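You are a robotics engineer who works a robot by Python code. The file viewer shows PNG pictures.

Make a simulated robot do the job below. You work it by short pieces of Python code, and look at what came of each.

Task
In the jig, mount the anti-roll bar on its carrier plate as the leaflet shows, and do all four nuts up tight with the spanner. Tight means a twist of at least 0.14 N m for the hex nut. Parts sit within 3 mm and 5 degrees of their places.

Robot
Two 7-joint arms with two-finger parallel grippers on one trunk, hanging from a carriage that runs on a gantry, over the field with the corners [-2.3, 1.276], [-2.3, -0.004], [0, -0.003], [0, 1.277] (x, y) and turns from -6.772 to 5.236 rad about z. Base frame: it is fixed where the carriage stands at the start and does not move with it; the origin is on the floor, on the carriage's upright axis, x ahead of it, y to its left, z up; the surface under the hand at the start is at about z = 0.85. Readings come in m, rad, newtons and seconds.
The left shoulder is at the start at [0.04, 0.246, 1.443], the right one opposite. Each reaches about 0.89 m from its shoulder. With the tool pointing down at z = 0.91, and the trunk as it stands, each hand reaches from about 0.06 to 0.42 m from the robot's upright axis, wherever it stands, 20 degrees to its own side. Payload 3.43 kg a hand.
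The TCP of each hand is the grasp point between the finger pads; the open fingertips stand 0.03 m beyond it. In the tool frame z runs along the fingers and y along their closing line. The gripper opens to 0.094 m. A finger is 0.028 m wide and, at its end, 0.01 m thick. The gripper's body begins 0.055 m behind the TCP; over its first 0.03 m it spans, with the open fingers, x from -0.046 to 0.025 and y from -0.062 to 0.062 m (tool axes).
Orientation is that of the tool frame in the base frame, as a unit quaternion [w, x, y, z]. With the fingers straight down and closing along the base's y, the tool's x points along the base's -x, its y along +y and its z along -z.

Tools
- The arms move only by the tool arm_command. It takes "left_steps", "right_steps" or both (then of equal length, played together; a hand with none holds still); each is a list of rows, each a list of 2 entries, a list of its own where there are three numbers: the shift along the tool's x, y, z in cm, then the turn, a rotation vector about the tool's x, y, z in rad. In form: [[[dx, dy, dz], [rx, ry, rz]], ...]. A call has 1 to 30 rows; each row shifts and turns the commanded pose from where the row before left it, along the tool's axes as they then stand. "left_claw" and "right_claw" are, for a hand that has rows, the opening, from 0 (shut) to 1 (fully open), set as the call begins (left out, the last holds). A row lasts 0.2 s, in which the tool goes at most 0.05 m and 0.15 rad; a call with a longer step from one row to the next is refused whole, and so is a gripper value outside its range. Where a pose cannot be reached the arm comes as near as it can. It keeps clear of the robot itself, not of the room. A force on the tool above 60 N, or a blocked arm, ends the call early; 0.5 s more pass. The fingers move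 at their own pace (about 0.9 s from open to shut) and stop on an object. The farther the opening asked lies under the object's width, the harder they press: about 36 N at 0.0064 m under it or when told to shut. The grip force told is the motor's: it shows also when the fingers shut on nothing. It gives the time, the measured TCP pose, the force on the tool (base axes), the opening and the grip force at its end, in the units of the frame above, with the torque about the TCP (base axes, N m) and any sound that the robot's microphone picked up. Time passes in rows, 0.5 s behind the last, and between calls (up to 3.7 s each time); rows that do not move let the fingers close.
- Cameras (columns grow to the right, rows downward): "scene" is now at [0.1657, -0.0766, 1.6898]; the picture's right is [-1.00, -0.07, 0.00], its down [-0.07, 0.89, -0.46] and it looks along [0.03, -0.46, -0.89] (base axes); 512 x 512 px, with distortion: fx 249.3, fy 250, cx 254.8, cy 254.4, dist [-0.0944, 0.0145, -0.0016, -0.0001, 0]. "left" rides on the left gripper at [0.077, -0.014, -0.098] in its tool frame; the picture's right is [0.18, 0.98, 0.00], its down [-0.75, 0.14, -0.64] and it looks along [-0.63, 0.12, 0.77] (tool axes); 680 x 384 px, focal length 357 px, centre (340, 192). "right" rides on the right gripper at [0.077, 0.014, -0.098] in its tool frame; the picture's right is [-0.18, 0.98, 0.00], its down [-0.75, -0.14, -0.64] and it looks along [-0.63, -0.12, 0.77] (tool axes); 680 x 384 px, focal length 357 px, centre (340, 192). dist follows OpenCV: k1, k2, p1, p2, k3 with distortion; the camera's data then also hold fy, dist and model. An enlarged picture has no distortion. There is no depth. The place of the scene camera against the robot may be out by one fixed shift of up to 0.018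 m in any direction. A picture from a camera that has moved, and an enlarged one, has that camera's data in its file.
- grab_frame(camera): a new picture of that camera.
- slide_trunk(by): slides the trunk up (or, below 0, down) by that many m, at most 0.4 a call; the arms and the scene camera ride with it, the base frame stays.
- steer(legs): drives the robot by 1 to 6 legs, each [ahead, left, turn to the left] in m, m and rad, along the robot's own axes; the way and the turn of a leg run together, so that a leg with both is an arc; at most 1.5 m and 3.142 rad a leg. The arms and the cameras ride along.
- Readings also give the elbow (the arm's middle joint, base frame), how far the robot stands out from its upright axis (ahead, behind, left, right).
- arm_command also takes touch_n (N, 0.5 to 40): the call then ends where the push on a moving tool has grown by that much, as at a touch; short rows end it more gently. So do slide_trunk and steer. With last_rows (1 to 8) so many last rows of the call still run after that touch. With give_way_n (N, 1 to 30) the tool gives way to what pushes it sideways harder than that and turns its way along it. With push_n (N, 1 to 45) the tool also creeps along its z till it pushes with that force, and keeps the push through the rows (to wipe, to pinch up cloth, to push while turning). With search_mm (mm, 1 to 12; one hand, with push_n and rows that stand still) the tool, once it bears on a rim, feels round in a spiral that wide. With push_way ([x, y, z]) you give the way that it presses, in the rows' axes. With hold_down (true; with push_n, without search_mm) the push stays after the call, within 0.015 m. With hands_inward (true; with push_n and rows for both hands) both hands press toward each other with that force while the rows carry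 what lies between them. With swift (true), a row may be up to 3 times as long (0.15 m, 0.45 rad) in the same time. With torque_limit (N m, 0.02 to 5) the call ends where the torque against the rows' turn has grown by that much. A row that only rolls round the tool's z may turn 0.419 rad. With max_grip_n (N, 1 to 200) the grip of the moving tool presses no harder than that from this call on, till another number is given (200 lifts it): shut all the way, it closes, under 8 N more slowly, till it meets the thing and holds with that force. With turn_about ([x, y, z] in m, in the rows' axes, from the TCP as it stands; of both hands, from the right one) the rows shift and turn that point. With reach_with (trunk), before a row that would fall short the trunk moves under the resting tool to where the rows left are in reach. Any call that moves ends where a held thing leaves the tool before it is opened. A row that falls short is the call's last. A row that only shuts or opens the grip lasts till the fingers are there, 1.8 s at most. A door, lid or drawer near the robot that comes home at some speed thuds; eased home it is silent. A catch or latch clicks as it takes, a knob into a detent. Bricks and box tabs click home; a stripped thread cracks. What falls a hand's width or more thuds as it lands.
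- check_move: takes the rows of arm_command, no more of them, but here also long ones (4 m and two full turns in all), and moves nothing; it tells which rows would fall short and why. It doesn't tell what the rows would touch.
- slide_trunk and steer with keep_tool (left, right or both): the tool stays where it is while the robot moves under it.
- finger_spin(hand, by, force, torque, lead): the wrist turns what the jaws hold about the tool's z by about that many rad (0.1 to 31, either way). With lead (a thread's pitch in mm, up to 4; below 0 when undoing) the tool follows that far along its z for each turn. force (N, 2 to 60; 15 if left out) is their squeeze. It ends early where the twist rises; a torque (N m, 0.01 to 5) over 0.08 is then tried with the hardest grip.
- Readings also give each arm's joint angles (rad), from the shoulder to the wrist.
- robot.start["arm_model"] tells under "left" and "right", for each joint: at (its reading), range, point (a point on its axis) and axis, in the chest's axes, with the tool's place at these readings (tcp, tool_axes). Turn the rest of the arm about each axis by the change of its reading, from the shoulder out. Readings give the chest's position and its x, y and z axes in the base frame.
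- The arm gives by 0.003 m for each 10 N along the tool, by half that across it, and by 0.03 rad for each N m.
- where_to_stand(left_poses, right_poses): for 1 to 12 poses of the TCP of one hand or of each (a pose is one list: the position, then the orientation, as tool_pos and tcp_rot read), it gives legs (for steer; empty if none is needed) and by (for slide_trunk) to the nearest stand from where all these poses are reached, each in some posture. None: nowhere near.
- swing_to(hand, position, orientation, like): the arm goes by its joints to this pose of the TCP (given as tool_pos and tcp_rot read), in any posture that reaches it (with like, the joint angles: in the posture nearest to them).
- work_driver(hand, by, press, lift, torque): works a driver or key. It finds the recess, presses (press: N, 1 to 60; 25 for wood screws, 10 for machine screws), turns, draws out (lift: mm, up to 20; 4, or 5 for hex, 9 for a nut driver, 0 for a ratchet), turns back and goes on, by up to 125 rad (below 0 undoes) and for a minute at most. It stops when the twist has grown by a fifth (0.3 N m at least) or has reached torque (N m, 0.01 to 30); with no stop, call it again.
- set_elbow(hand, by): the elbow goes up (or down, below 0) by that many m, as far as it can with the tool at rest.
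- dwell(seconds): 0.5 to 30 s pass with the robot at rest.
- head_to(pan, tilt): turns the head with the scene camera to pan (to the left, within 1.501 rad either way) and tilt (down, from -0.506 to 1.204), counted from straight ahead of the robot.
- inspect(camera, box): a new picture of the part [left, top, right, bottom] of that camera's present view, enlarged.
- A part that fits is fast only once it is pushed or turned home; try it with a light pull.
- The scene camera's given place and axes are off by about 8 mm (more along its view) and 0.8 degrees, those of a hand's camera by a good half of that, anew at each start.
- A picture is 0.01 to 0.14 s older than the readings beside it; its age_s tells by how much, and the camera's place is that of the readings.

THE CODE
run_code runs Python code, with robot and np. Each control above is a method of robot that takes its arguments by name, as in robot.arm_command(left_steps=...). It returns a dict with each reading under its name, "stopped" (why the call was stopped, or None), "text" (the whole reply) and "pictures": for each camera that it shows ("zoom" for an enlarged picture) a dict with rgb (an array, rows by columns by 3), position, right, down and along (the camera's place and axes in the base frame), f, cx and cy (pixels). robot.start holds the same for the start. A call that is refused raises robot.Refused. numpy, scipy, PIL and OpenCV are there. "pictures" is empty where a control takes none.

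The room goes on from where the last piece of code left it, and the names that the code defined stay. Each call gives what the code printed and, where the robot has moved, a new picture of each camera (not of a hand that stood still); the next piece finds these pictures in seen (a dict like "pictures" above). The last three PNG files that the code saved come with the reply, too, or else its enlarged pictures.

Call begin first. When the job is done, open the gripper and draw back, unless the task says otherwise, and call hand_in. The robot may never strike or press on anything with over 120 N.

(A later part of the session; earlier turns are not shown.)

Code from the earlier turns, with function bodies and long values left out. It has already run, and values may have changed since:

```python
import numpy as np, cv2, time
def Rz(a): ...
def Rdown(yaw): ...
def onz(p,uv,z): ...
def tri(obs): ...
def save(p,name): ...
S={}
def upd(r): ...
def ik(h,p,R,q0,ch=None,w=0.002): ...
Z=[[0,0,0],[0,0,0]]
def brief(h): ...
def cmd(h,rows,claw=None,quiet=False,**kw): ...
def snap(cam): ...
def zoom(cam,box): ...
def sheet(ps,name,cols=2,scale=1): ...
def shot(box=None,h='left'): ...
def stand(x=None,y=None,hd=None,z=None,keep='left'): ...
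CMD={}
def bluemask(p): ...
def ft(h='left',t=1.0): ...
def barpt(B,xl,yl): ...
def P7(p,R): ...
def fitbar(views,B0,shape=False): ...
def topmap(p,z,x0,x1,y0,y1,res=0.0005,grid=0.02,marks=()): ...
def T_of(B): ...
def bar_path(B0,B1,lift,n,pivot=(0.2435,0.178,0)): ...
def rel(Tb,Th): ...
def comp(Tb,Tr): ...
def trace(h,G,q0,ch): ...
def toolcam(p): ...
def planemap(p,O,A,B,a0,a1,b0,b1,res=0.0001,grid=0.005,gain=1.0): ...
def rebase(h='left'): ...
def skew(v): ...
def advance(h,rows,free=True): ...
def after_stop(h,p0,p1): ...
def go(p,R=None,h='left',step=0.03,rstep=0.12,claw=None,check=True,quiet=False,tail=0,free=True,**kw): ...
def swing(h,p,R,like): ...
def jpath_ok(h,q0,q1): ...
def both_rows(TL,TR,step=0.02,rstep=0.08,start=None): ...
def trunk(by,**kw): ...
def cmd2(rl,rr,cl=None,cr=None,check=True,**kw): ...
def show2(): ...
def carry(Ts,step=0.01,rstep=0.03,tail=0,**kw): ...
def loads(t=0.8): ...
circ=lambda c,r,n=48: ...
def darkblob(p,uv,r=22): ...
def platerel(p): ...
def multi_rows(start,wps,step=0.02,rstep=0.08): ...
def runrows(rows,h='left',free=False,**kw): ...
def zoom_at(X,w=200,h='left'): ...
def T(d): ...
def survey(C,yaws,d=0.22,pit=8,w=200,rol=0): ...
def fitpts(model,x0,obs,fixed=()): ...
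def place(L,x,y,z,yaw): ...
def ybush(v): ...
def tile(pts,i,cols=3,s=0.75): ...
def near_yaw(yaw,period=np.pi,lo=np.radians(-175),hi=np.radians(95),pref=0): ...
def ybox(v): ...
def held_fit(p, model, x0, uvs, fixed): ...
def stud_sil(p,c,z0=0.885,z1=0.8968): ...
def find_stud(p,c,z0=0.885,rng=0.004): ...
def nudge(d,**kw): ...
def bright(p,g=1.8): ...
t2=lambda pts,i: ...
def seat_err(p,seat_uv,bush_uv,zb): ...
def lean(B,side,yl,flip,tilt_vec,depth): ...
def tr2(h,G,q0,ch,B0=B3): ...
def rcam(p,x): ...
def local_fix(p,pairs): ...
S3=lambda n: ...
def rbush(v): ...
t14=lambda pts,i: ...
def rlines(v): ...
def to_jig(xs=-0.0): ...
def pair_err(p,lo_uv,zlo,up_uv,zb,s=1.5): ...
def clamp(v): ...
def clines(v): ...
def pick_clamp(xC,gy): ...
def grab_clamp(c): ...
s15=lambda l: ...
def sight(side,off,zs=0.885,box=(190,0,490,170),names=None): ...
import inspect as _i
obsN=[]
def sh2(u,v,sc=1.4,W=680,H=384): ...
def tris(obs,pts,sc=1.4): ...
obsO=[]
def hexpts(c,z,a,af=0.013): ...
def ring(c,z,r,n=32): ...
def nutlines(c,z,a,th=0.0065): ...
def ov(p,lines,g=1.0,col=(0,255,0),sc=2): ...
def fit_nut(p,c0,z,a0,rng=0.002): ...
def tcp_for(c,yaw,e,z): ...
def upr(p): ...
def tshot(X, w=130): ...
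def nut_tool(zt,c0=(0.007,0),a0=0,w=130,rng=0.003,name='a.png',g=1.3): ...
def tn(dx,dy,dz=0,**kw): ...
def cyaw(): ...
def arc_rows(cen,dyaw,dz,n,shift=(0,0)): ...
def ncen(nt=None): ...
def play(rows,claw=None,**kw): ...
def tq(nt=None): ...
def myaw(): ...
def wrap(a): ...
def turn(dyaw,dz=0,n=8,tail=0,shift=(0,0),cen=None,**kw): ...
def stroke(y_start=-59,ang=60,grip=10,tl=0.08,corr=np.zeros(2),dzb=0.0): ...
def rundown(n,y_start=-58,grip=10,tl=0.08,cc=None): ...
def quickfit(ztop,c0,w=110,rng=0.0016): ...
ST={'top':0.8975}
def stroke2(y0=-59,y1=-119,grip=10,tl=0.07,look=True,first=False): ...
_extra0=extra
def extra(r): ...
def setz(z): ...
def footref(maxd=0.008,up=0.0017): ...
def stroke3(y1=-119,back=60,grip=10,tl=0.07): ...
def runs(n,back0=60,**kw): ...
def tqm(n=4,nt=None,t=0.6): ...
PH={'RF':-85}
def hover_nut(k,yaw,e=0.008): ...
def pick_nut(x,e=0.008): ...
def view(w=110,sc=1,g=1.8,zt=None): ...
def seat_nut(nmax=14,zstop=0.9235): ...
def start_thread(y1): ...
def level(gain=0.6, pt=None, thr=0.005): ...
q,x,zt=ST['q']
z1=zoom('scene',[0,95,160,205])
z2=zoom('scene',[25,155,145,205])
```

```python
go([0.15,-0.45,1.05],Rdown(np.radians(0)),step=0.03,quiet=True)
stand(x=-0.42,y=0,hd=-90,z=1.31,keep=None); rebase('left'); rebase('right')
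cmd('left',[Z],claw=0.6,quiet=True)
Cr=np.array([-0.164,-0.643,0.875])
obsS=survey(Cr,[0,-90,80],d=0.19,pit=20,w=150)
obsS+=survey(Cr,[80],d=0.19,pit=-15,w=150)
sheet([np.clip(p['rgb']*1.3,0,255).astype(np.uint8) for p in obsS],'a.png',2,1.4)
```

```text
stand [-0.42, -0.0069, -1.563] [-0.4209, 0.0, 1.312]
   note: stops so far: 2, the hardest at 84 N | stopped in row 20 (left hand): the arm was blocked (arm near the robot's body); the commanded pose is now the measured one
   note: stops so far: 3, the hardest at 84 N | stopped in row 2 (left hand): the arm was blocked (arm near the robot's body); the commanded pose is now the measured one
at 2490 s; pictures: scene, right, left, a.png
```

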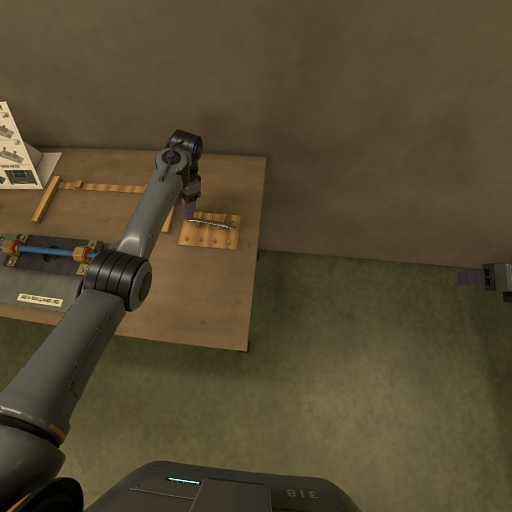

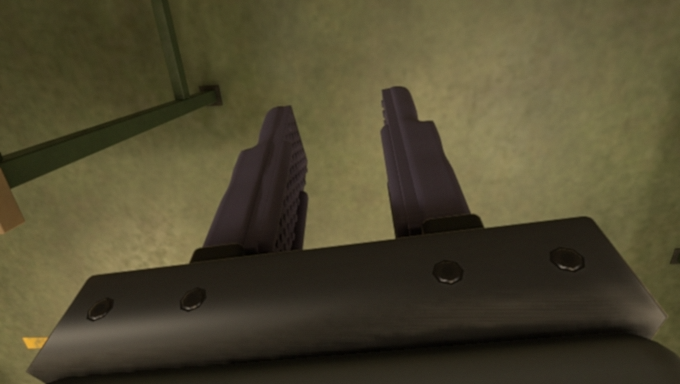

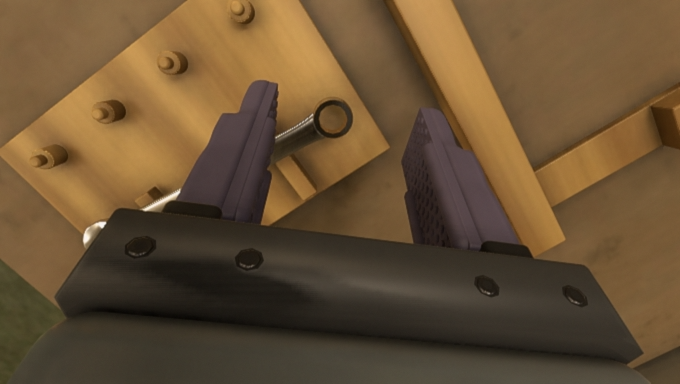

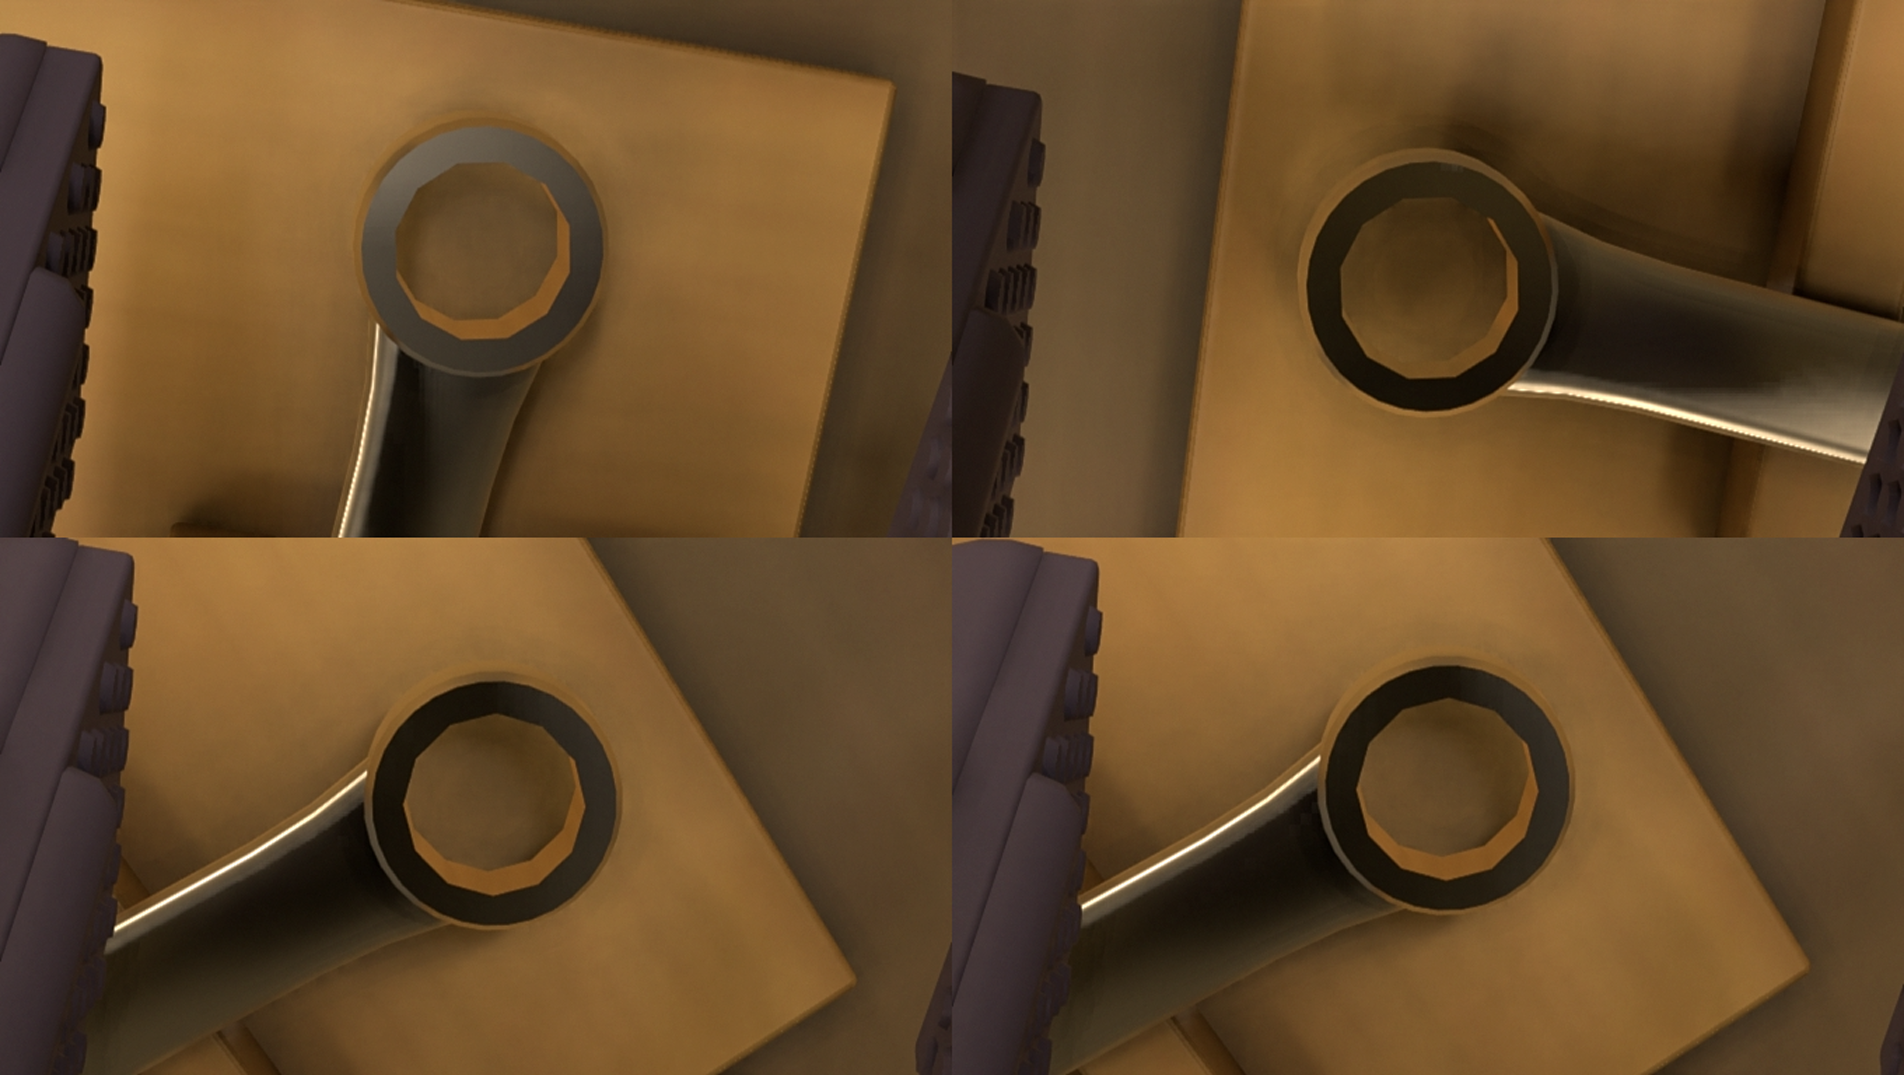

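```python
print(brief('left')); print(S['left_elbow'],S['chest position'],CMD['left'][0]); print(S['text'][-700:])
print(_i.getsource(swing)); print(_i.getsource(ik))
print(robot.start['arm_model']['left'])
```

```text
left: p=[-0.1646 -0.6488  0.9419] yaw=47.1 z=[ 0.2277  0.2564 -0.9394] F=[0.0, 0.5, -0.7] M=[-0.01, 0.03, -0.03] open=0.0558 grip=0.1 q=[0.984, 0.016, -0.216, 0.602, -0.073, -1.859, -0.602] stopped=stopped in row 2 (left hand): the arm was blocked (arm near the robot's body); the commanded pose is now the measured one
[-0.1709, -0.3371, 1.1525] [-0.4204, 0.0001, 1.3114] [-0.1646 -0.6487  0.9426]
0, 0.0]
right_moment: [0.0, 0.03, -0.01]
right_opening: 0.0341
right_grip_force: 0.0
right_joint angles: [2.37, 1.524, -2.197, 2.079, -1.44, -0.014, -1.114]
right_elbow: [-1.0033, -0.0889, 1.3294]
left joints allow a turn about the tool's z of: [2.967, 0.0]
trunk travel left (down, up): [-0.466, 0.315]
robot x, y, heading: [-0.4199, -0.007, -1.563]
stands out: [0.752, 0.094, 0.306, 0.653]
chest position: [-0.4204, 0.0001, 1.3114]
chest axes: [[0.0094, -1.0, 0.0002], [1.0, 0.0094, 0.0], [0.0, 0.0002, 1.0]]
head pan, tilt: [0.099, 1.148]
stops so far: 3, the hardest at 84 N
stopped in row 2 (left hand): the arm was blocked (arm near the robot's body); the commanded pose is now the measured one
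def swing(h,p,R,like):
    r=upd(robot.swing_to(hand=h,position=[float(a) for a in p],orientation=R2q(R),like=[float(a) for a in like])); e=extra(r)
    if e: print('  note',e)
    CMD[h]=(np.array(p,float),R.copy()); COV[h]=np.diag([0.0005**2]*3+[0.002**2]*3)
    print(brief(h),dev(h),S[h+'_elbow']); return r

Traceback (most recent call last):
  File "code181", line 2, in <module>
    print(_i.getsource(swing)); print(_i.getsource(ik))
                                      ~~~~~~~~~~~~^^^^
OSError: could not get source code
at 2490 s; pictures: none, as the robot has not moved
```

```python
rebase('left'); p0,R0=CMD['left']
go([p0[0],-0.58,1.10],Rdown(np.radians(40)),step=0.02,rstep=0.06)
print(S['left_elbow'])
```

```text
Traceback (most recent call last):
  File "code182", line 2, in <module>
    go([p0[0],-0.58,1.10],Rdown(np.radians(40)),step=0.02,rstep=0.06)
    ~~^^^^^^^^^^^^^^^^^^^^^^^^^^^^^^^^^^^^^^^^^^^^^^^^^^^^^^^^^^^^^^^
  File "code33", line 26, in go
    if not okmove(c): raise RuntimeError('check_move: '+c['text'])
                      ^^^^^^^^^^^^^^^^^^^^^^^^^^^^^^^^^^^^^^^^^^^^
RuntimeError: check_move: left hand would fall short: row 4, 5, 6, 7, 8, 9 (row 4: joint 4, 5 at its end (1 is at the shoulder); short by 0.02 m and 0.052 rad; another posture of the arm reaches the last pose; with reach_with the robot looks for a place from which the rows are in reach)
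at 2490 s; pictures: scene
```

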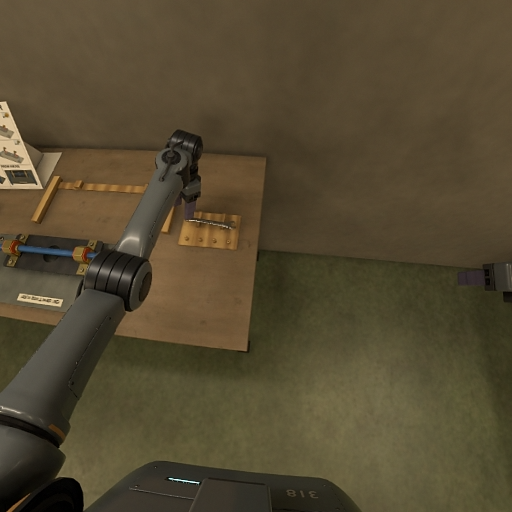

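```python
r=upd(robot.slide_trunk(by=0.2)); print(r['stopped'],S['chest position']); rebase('left'); rebase('right')
print(brief('left'))
swing('left',[-0.23,-0.55,1.19],Rdown(np.radians(0)),like=[1.8,0.4,-2.15,1.45,-1.1,0.2,1.05])
```

```text
None [-0.4203, -0.0003, 1.5102]
left: p=[-0.1658 -0.6487  1.142 ] yaw=47.1 z=[ 0.2259  0.2554 -0.9401] F=[0.7, 0.2, 0.5] M=[-0.03, 0.01, 0.02] open=0.0558 grip=0.1 q=[0.984, 0.016, -0.225, 0.606, -0.044, -1.859, -0.627] stopped=None
  note stops so far: 3, the hardest at 84 N
left: p=[-0.2291 -0.5503  1.1899] yaw=0.1 z=[ 0.002 -0.004 -1.   ] F=[-0.4, -0.3, -1.1] M=[0.02, 0.0, -0.01] open=0.0558 grip=0.1 q=[1.798, 0.438, -2.129, 1.482, -1.129, 0.239, 1.033] stopped=None dev mm=[ 0.9 -0.3 -0.1] mrad=[-4. -2.  2.] [-0.0506, -0.3509, 1.5648]
at 2497 s; pictures: scene, right, left
```

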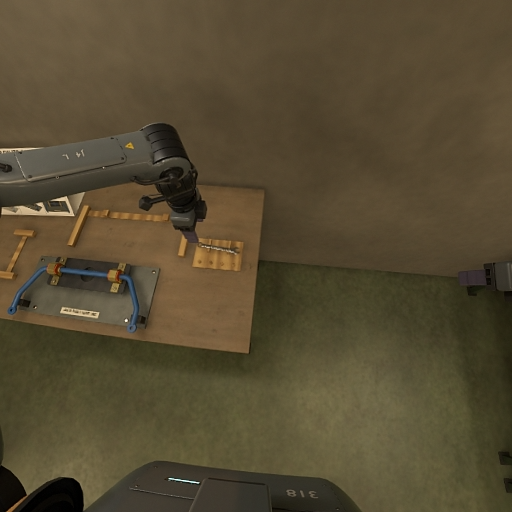

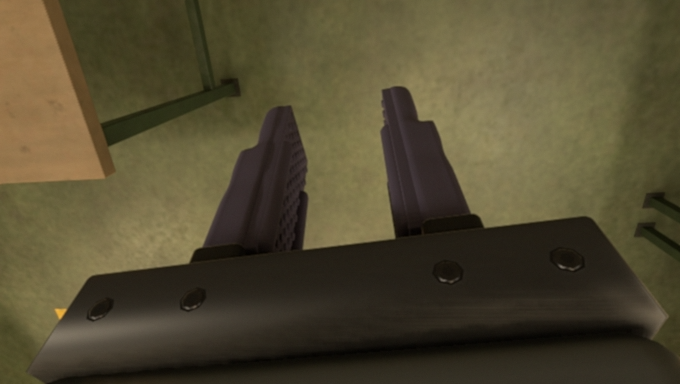

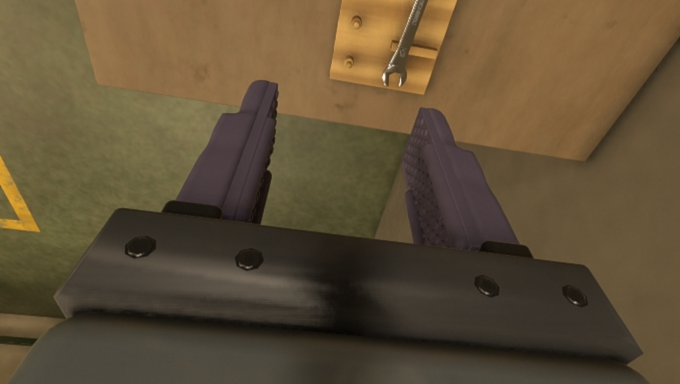

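```python
def extra(r):
    s=_extra0(r)
    if not s: return s
    parts=[t for t in s.split(' | ') if not t.startswith('stops so far: 3,') and 'changed by as much as was asked' not in t]
    return ' | '.join(parts)
r=upd(robot.slide_trunk(by=-0.2)); rebase('left'); rebase('right'); print(brief('left'))
X,res=tris(obsS,[(482,250),(1429,287),(494,804),(1447,789)]); print(X,res)
X2,res=tris(obsN+[],[(168,75)]) if False else (None,None)
print(tri([(obsS[0],sh2(482,250)[1]),(obsS[1],sh2(1429,287)[1]),(obsS[2],sh2(494,804)[1]),(obsN[0],sh2(168,75)[1]),(obsO[-1],(233/2,114/2))]))
for i,pts in ((0,[(457,163),(503,162),(545,185),(570,225),(570,274),(547,315),(506,338),(461,339),(421,317),(397,277),(395,229),(417,187)]),(1,[(1406,198),(1453,197),(1494,220),(1518,261),(1518,310),(1497,353),(1456,377),(1409,379),(1368,357),(1342,317),(1340,267),(1364,223)])):
    Q=np.array([onz(obsS[i],sh2(*uv)[1],X[2]) for uv in pts]); c=Q.mean(0); d=Q-c
    print(c,(np.hypot(d[:,0],d[:,1])*1000).round(2),(np.degrees(np.arctan2(d[:,1],d[:,0]))%30).round(0))
Q=np.array([onz(obsS[0],sh2(*uv)[1],X[2]) for uv in [(361,250),(603,250),(482,126),(480,371)]]); print(np.linalg.norm(Q[0]-Q[1]),np.linalg.norm(Q[2]-Q[3]))
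```

```text
left: p=[-0.2297 -0.5507  0.9902] yaw=0.1 z=[ 0.002 -0.004 -1.   ] F=[0.2, 0.7, 0.5] M=[-0.03, 0.01, 0.02] open=0.0558 grip=0.1 q=[1.794, 0.436, -2.133, 1.478, -1.122, 0.239, 1.031] stopped=None
[-0.1624 -0.6425  0.8759] [0.0007829116804062213, 0.0013173683165064332, 0.00039933948845902184, 0.0009829103574120462]
(array([-0.1627, -0.6427,  0.8757]), [0.0008918859971953021, 0.001111205904459665, 0.00046651779416729064, 0.0007118266740050067, 0.0009522287176524298])
[-0.162  -0.6431  0.8759] [7.58 7.53 7.55 7.67 7.66 7.68 7.57 7.58 7.56 7.51 7.58 7.64] [26. 27. 26. 26. 25. 25. 25. 26. 26. 26. 25. 25.]
[-0.1638 -0.6421  0.8759] [7.66 7.67 7.65 7.61 7.55 7.77 7.68 7.71 7.68 7.73 7.73 7.69] [25. 25. 26. 26. 26. 26. 26. 26. 26. 26. 25. 25.]
0.020391988032351073 0.02035766024608694
at 2500 s; pictures: scene, right, left
```

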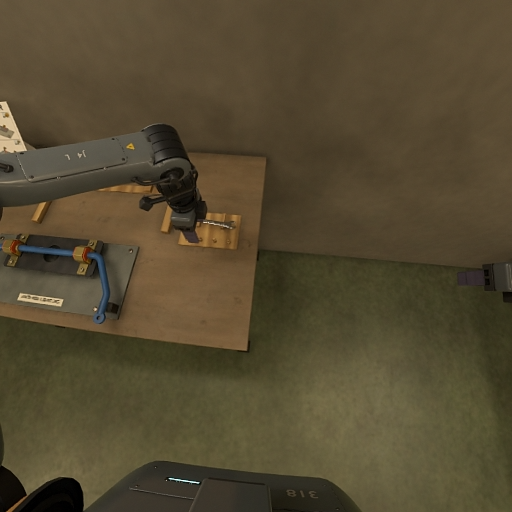

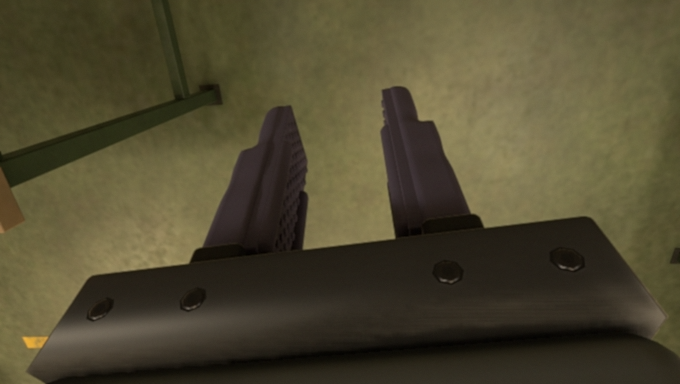

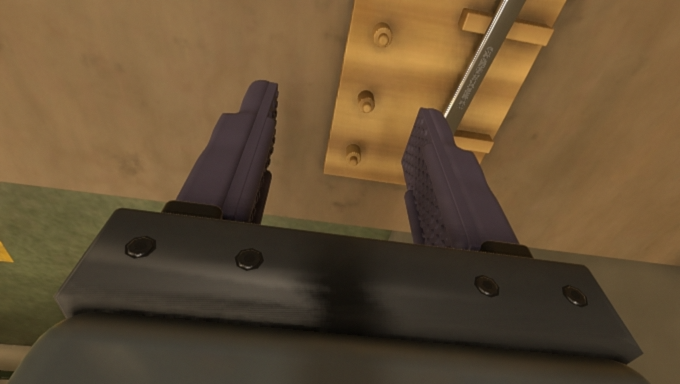

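```python
Cj=np.array([-0.305,-0.631,0.875])
obsJ=survey(Cj,[-60,-120],d=0.20,pit=12,w=200)
print(brief('left'))
obsJ+=survey(Cj,[-184],d=0.20,pit=15,w=200)
print(brief('left'))
obsJ+=survey(Cj,[-100],d=0.20,pit=-8,w=200)
print(brief('left'))
sheet([np.clip(p['rgb']*1.3,0,255).astype(np.uint8) for p in obsJ],'a.png',2,1.4)
save(topmap(obsJ[2],0.8755,-0.335,-0.255,-0.655,-0.605,res=0.00007,grid=0.005),'b.png')
```

```text
left: p=[-0.3056 -0.6317  0.9522] yaw=-119.9 z=[-0.1042 -0.1775 -0.9786] F=[-0.5, -0.3, 0.0] M=[0.03, -0.03, -0.02] open=0.0558 grip=0.2 q=[1.681, 0.222, -2.189, 1.173, -0.862, 0.222, -1.049] stopped=None
left: p=[-0.3053 -0.6312  0.9536] yaw=176.1 z=[-0.2573  0.0168 -0.9662] F=[0.1, -0.1, 0.9] M=[0.02, -0.04, 0.0] open=0.0558 grip=0.1 q=[1.656, 0.185, -2.251, 0.981, -0.81, 0.593, -2.225] stopped=None
[-0.305 -0.631  0.875] -100 check_move: left hand would fall short: row 9, 10, 11 (row 9: joint 3 at its end (1 is at the shoulder); short by 0.003 m and 0.105 rad; another postu
left: p=[-0.3053 -0.6312  0.9536] yaw=176.1 z=[-0.2573  0.0168 -0.9662] F=[0.1, -0.1, 0.9] M=[0.02, -0.04, 0.0] open=0.0558 grip=0.1 q=[1.656, 0.185, -2.251, 0.981, -0.81, 0.593, -2.225] stopped=None
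at 2507 s; pictures: scene, left, a.png, b.png
```

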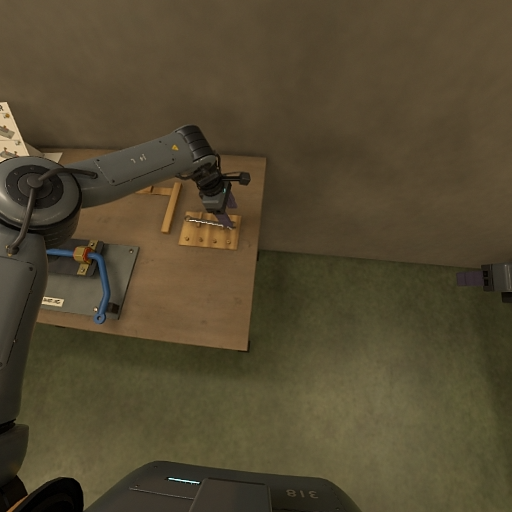

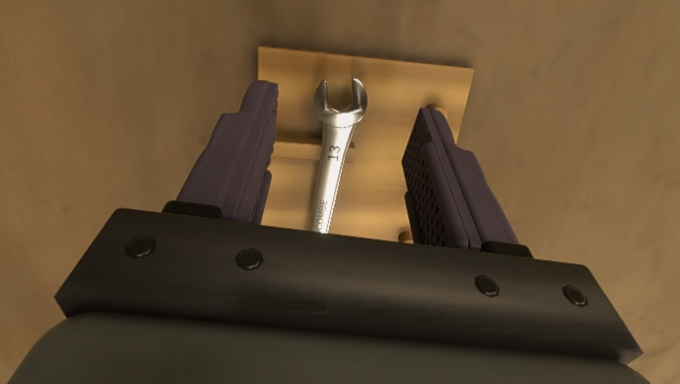

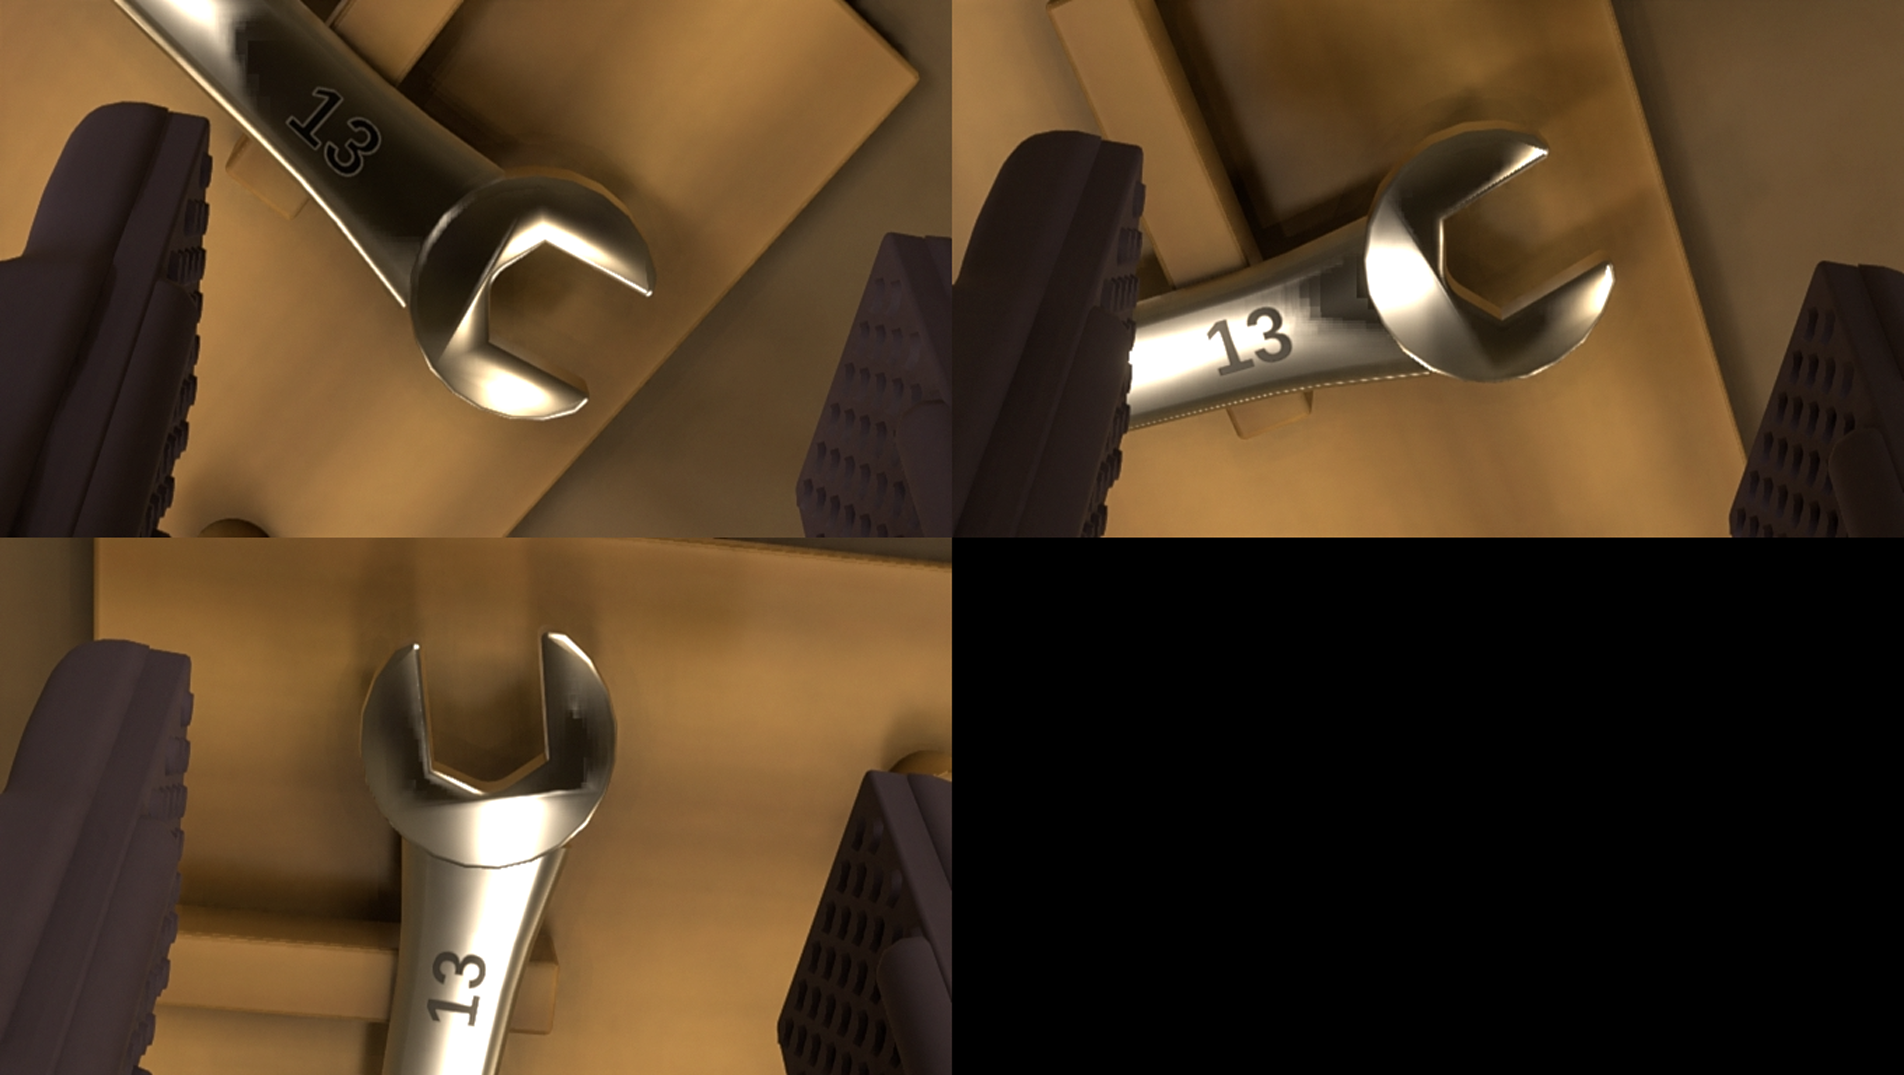

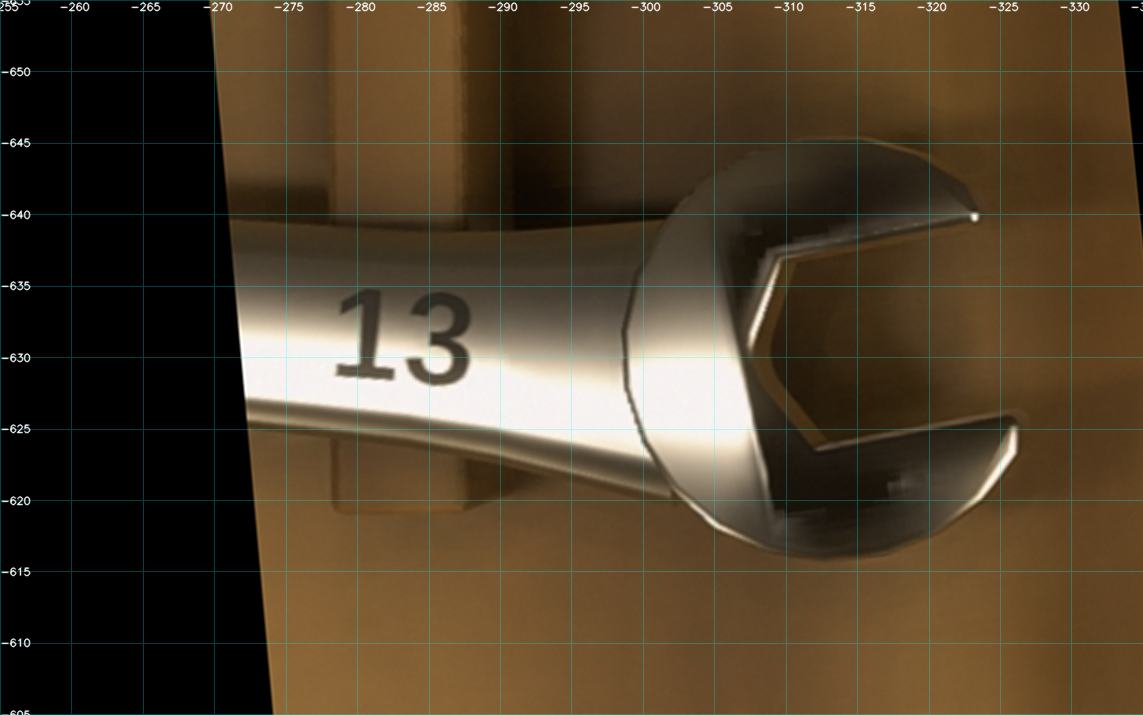

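```python
JP={}
for k,v in {'tipA':[(650,294),(1547,152),(416,646)],'tipB':[(587,401),(1611,266),(549,635)],'cA':[(545,240),(1442,219),(431,771)],'cB':[(487,343),(1503,319),(549,759)],'r1':[(227,170),(1242,437),(553,1031)],'r2':[(291,218),(1312,413),(557,963)]}.items():
    JP[k],res=tris(obsJ,v); print(k,JP[k],np.round(res,4))
print(np.linalg.norm(JP['cA']-JP['cB']),np.linalg.norm(JP['tipA']-JP['tipB']))
SP_RING=np.array([-0.1627,-0.6427]); SP_HEAD=np.array([-0.3134,-0.6307])
d=SP_HEAD-SP_RING; SPY=np.degrees(np.arctan2(d[1],d[0]))-360; print(SPY,np.linalg.norm(d))
mid=SP_RING+d*0.535; print(mid)
go([mid[0],mid[1],0.97],Rdown(np.radians(SPY)),step=0.02,rstep=0.08,claw=0.3,quiet=True)
go([mid[0],mid[1],0.92],step=0.01,tail=1)
p=shot(); q=upr(p); zt=0.875-0.92
save(ov(q,[np.array([[-0.05,0,zt],[0.05,0,zt]]),np.array([[0.014,-0.014,zt],[0.014,0.014,zt]]),np.array([[-0.014,-0.014,zt],[-0.014,0.014,zt]])],1.2),'a.png')
```

```text
tipA [-0.3227 -0.6401  0.8734] [0.0013 0.001  0.0004]
tipB [-0.3256 -0.6253  0.8743] [0.0013 0.001  0.0004]
cA [-0.3088 -0.6371  0.8732] [0.0013 0.001  0.0003]
cB [-0.3116 -0.6233  0.8735] [0.001  0.0009 0.0002]
r1 [-0.2755 -0.6183  0.8671] [0.0014 0.0009 0.0006]
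r2 [-0.2849 -0.6187  0.8677] [0.0014 0.0012 0.0003]
0.014041474648194838 0.01512376155171684
-184.55276496617205 0.1511770154487778
[-0.2433 -0.6363]
left: p=[-0.2431 -0.6341  0.9198] yaw=175.6 z=[-0.0001 -0.002  -1.    ] F=[-0.3, 0.7, 0.9] M=[0.0, 0.02, 0.02] open=0.0288 grip=0.3 q=[1.59, 0.124, -2.283, 0.843, -1.012, 0.463, -2.381] stopped=None dev mm=[ 0.2  1.8 -0.2] mrad=[-2. -0.  2.]
at 2510 s; pictures: scene, left, a.png
```

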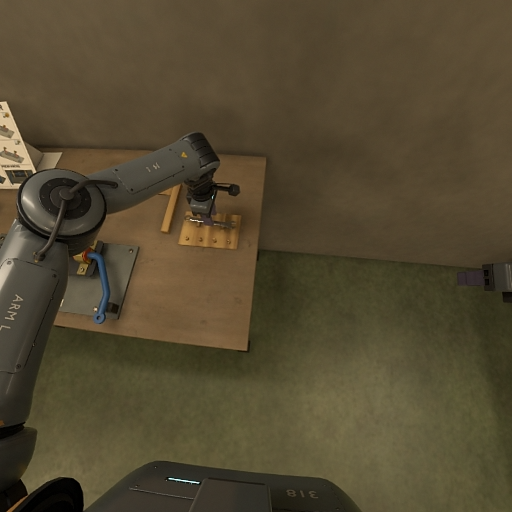

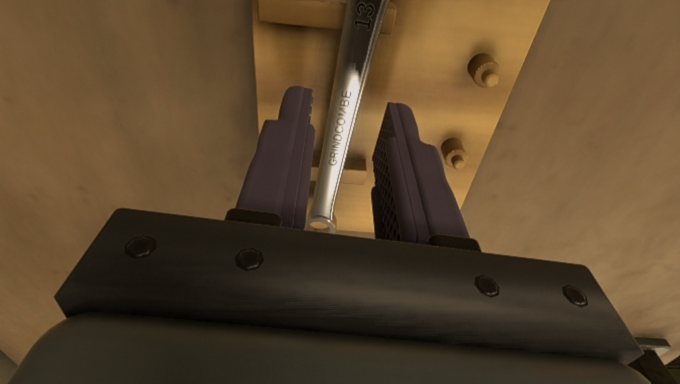

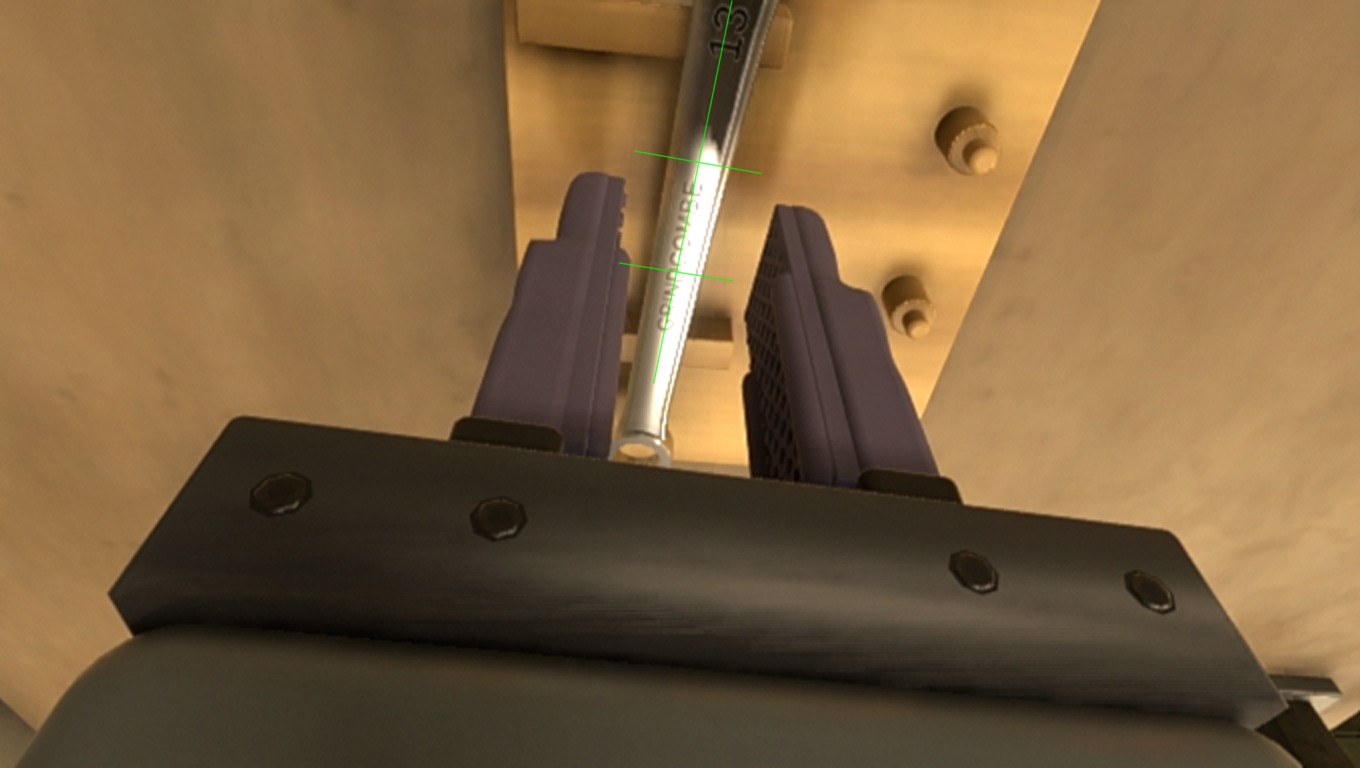

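```python
r=nudge([0,0,0.894-CMD['left'][0][2]],step=0.003,touch_n=3,check=True); assert not r['stopped']
print(ft())
cmd('left',[Z]*5,claw=0,max_grip_n=20)
tn(0,0,0.003,step=0.001); F1=tqm(4); print(F1,S['left_moment'])
a_=shot()
r=tn(-0.018,0,0,step=0.003,touch_n=3); assert not r['stopped']
r=tn(0,0,-0.005,step=0.0007,touch_n=2)
cmd('left',[Z]*2,claw=0.32)
tn(0,0,0.025,step=0.005,quiet=True); rebase('left')
head=SP_HEAD-d/np.linalg.norm(d)*0.018
go(tcp_for(head,SPY,0.0385,0.92),Rdown(np.radians(SPY)),step=0.01,tail=1)
p=shot([240,0,480,136]); q=upr(p); zt=0.8745-0.92
save(a_['rgb'],'b.png')
save(ov(q,[np.array([[-0.02,0,zt],[0.05,0,zt]]),np.array([[0.014,-0.014,zt],[0.014,0.014,zt]]),np.array([[0.014,-0.024,zt-0.005],[0.014,0.024,zt-0.005]]),ring((0.0385,0),zt,0.0146)],1.2),'a.png')
```

```text
left: p=[-0.2446 -0.6349  0.8917] yaw=175.5 z=[ 0.  0. -1.] F=[0.2, -0.7, -0.5] M=[-0.01, -0.02, -0.01] open=0.0288 grip=0.2 q=[1.499, 0.089, -2.255, 0.723, -1.018, 0.443, -2.442] stopped=None dev mm=[-1.3  1.  -2.3] mrad=[ 0. -0. -0.]
(array([-0.5,  0.1,  0.7]), array([0.  , 0.01, 0.03]))
left: p=[-0.2436 -0.6348  0.8935] yaw=175.6 z=[-0.0001 -0.002  -1.    ] F=[-0.4, 0.7, -0.2] M=[0.01, -0.03, 0.0] open=0.0137 grip=21.0 q=[1.501, 0.091, -2.255, 0.724, -1.018, 0.443, -2.442] stopped=None
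left: p=[-0.2416 -0.6351  0.8971] yaw=175.6 z=[-0.0001 -0.002  -1.    ] F=[-1.1, -1.2, 0.0] M=[-0.03, -0.02, 0.0] open=0.0137 grip=21.0 q=[1.508, 0.096, -2.251, 0.737, -1.021, 0.44, -2.44] stopped=None dev mm=[1.7 0.8 0.1] mrad=[-2. -0.  2.]
(np.float64(0.0038834382295232558), np.float64(0.012692220176655987), array([ 0.3,  0.2, -0.6])) [0.0, -0.01, -0.02]
left: p=[-0.2247 -0.6367  0.8972] yaw=175.6 z=[-0.0001 -0.002  -1.    ] F=[-0.5, 0.3, -1.0] M=[0.01, 0.03, 0.01] open=0.0137 grip=20.7 q=[1.511, 0.126, -2.258, 0.744, -1.014, 0.445, -2.461] stopped=None dev mm=[0.6 0.6 0.2] mrad=[-2. -0.  2.]
left: p=[-0.2248 -0.6372  0.8938] yaw=175.6 z=[-0.0021 -0.0019 -1.    ] F=[0.0, -1.1, 0.6] M=[0.01, 0.05, -0.03] open=0.0137 grip=20.7 q=[1.504, 0.12, -2.264, 0.728, -1.009, 0.452, -2.463] stopped=stopped in row 8 (left hand): the force on the tool changed by as much as was asked; the commanded pose now lies on the row's line, as far along as the tool got dev mm=[0.5 0.1 0. ] mrad=[-2.  2.  2.]
left: p=[-0.2248 -0.6372  0.8938] yaw=175.6 z=[-0.0021 -0.0019 -1.    ] F=[0.2, 0.3, -0.1] M=[-0.03, -0.02, 0.0] open=0.0302 grip=0.0 q=[1.504, 0.12, -2.264, 0.728, -1.009, 0.452, -2.463] stopped=None
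left: p=[-0.2574 -0.6331  0.9216] yaw=175.6 z=[-0.0021 -0.0019 -1.    ] F=[-0.6, 0.6, 0.2] M=[0.01, 0.0, -0.02] open=0.0302 grip=0.1 q=[1.559, 0.099, -2.225, 0.799, -1.056, 0.429, -2.409] stopped=None dev mm=[-0.2  1.1  0.8] mrad=[-1.  1.  2.]
at 2526 s; pictures: scene, left, b.png, a.png
```

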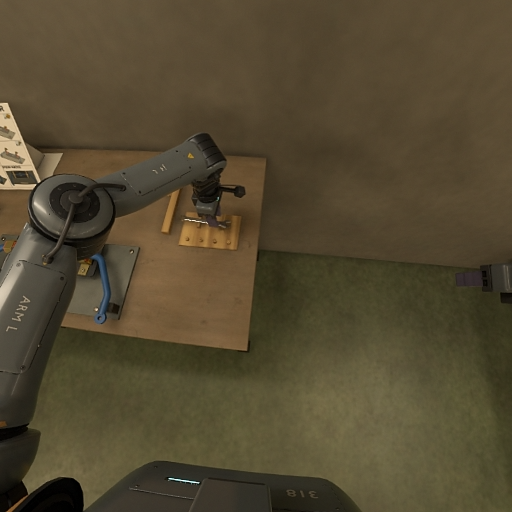

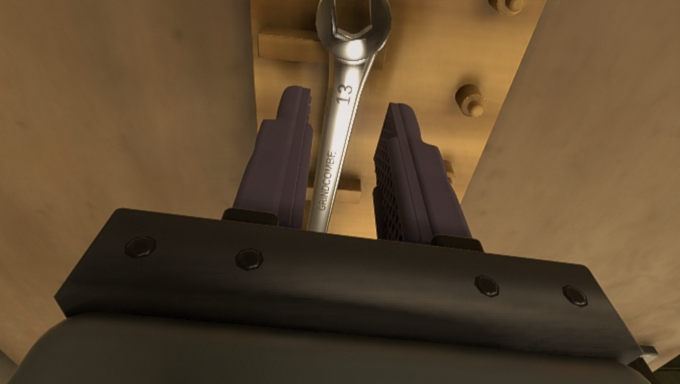

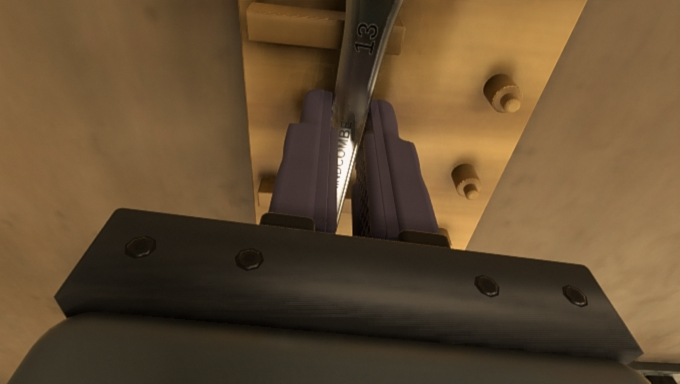

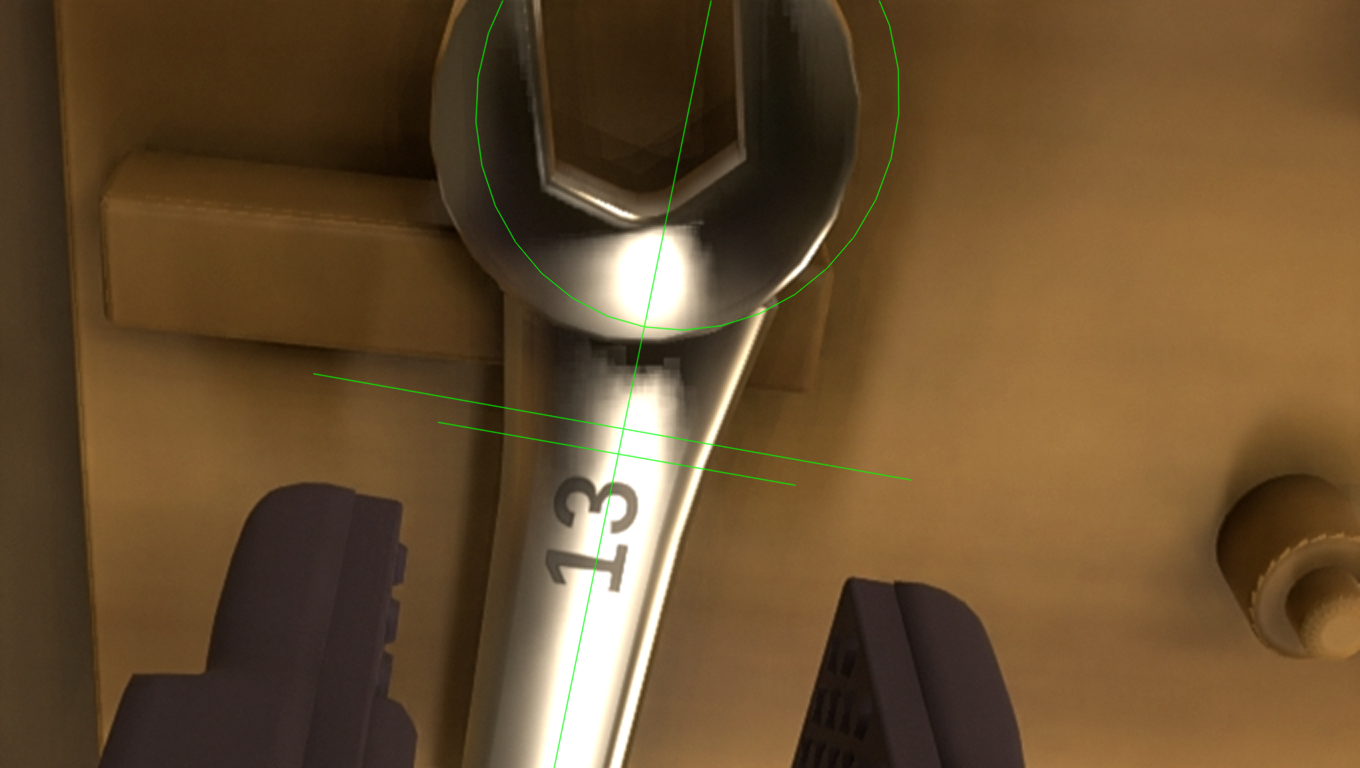

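```python
p0,R0=CMD['left']; y=cyaw()
go(p0+Rz(y)@[0.0008,0.0021,0],Rz(np.radians(0.7))@R0,step=0.002,quiet=True,free=False)
r=nudge([0,0,0.8945-CMD['left'][0][2]],step=0.002,touch_n=2,check=True); assert not r['stopped']
r=tn(0,0,-0.010,step=0.001,touch_n=2); assert r['stopped']
tn(0,0,0.0085,step=0.002,tail=1)
p=shot([240,0,480,136]); q=upr(p); zt=-0.0225
im0=ov(q,[np.array([[-0.02,0,zt],[0.05,0,zt]]),ring((0.037,0),zt,0.0146)],1.2,sc=1)
cmd('left',[Z]*6,claw=0,max_grip_n=20)
cmd('left',[Z]*4,claw=0,max_grip_n=200)
p=shot([240,0,480,136]); q=upr(p)
im1=ov(q,[np.array([[-0.02,0,zt],[0.05,0,zt]]),ring((0.037,0),zt,0.0146)],1.2,sc=1)
tn(0,0,0.012,step=0.002,tail=2); print(tqm(5),S['left_moment'])
p=shot([240,0,480,136]); q=upr(p)
im2=ov(q,[np.array([[-0.02,0,zt],[0.05,0,zt]]),ring((0.037,0),zt,0.0146)],1.2,sc=1)
sheet([im0,im1,im2,shot()['rgb']],'a.png',2,1.4)
```

```text
left: p=[-0.2589 -0.6341  0.894 ] yaw=176.1 z=[ 0.006  -0.0002 -1.    ] F=[0.6, -0.1, 0.1] M=[-0.02, 0.01, 0.01] open=0.0302 grip=0.0 q=[1.494, 0.042, -2.271, 0.684, -1.025, 0.463, -2.417] stopped=None dev mm=[-0.7  2.1 -0.5] mrad=[ 1. -7. -2.]
left: p=[-0.2593 -0.6368  0.8871] yaw=176.1 z=[ 0.006  -0.0002 -1.    ] F=[-0.2, -0.3, -0.2] M=[-0.03, 0.02, 0.04] open=0.0302 grip=0.0 q=[1.48, 0.037, -2.279, 0.667, -1.016, 0.466, -2.419] stopped=stopped in row 8 (left hand): the force on the tool changed by as much as was asked; the commanded pose now lies on the row's line, as far along as the tool got dev mm=[-1.1 -0.6  0. ] mrad=[ 1. -7. -2.]
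left: p=[-0.2594 -0.6365  0.8962] yaw=176.1 z=[ 0.006  -0.0002 -1.    ] F=[-0.5, -0.3, 0.2] M=[0.0, 0.0, -0.04] open=0.0302 grip=0.1 q=[1.499, 0.047, -2.267, 0.695, -1.028, 0.459, -2.414] stopped=None dev mm=[-1.2 -0.3  0.6] mrad=[ 1. -7. -2.]
left: p=[-0.2589 -0.6367  0.8963] yaw=176.1 z=[ 0.006  -0.0002 -1.    ] F=[0.1, -0.2, 0.8] M=[0.0, 0.01, -0.01] open=0.0163 grip=17.4 q=[1.499, 0.044, -2.271, 0.689, -1.028, 0.464, -2.417] stopped=None
left: p=[-0.2589 -0.6367  0.8963] yaw=176.1 z=[ 0.006  -0.0002 -1.    ] F=[0.2, 0.6, 0.3] M=[-0.01, -0.01, -0.01] open=0.0158 grip=35.3 q=[1.497, 0.044, -2.271, 0.688, -1.028, 0.464, -2.417] stopped=None
left: p=[-0.2608 -0.637   0.9084] yaw=176.1 z=[ 0.006  -0.0002 -1.    ] F=[0.3, 0.2, -0.7] M=[0.0, 0.02, -0.02] open=0.0158 grip=35.5 q=[1.525, 0.061, -2.255, 0.73, -1.042, 0.454, -2.41] stopped=None dev mm=[-2.6 -0.8  0.8] mrad=[ 1. -7. -2.]
(np.float64(0.0002684210567359402), np.float64(0.005047443453387378), array([-0.1,  0.5, -0.6])) [0.03, 0.04, -0.01]
at 2542 s; pictures: scene, left, a.png
```

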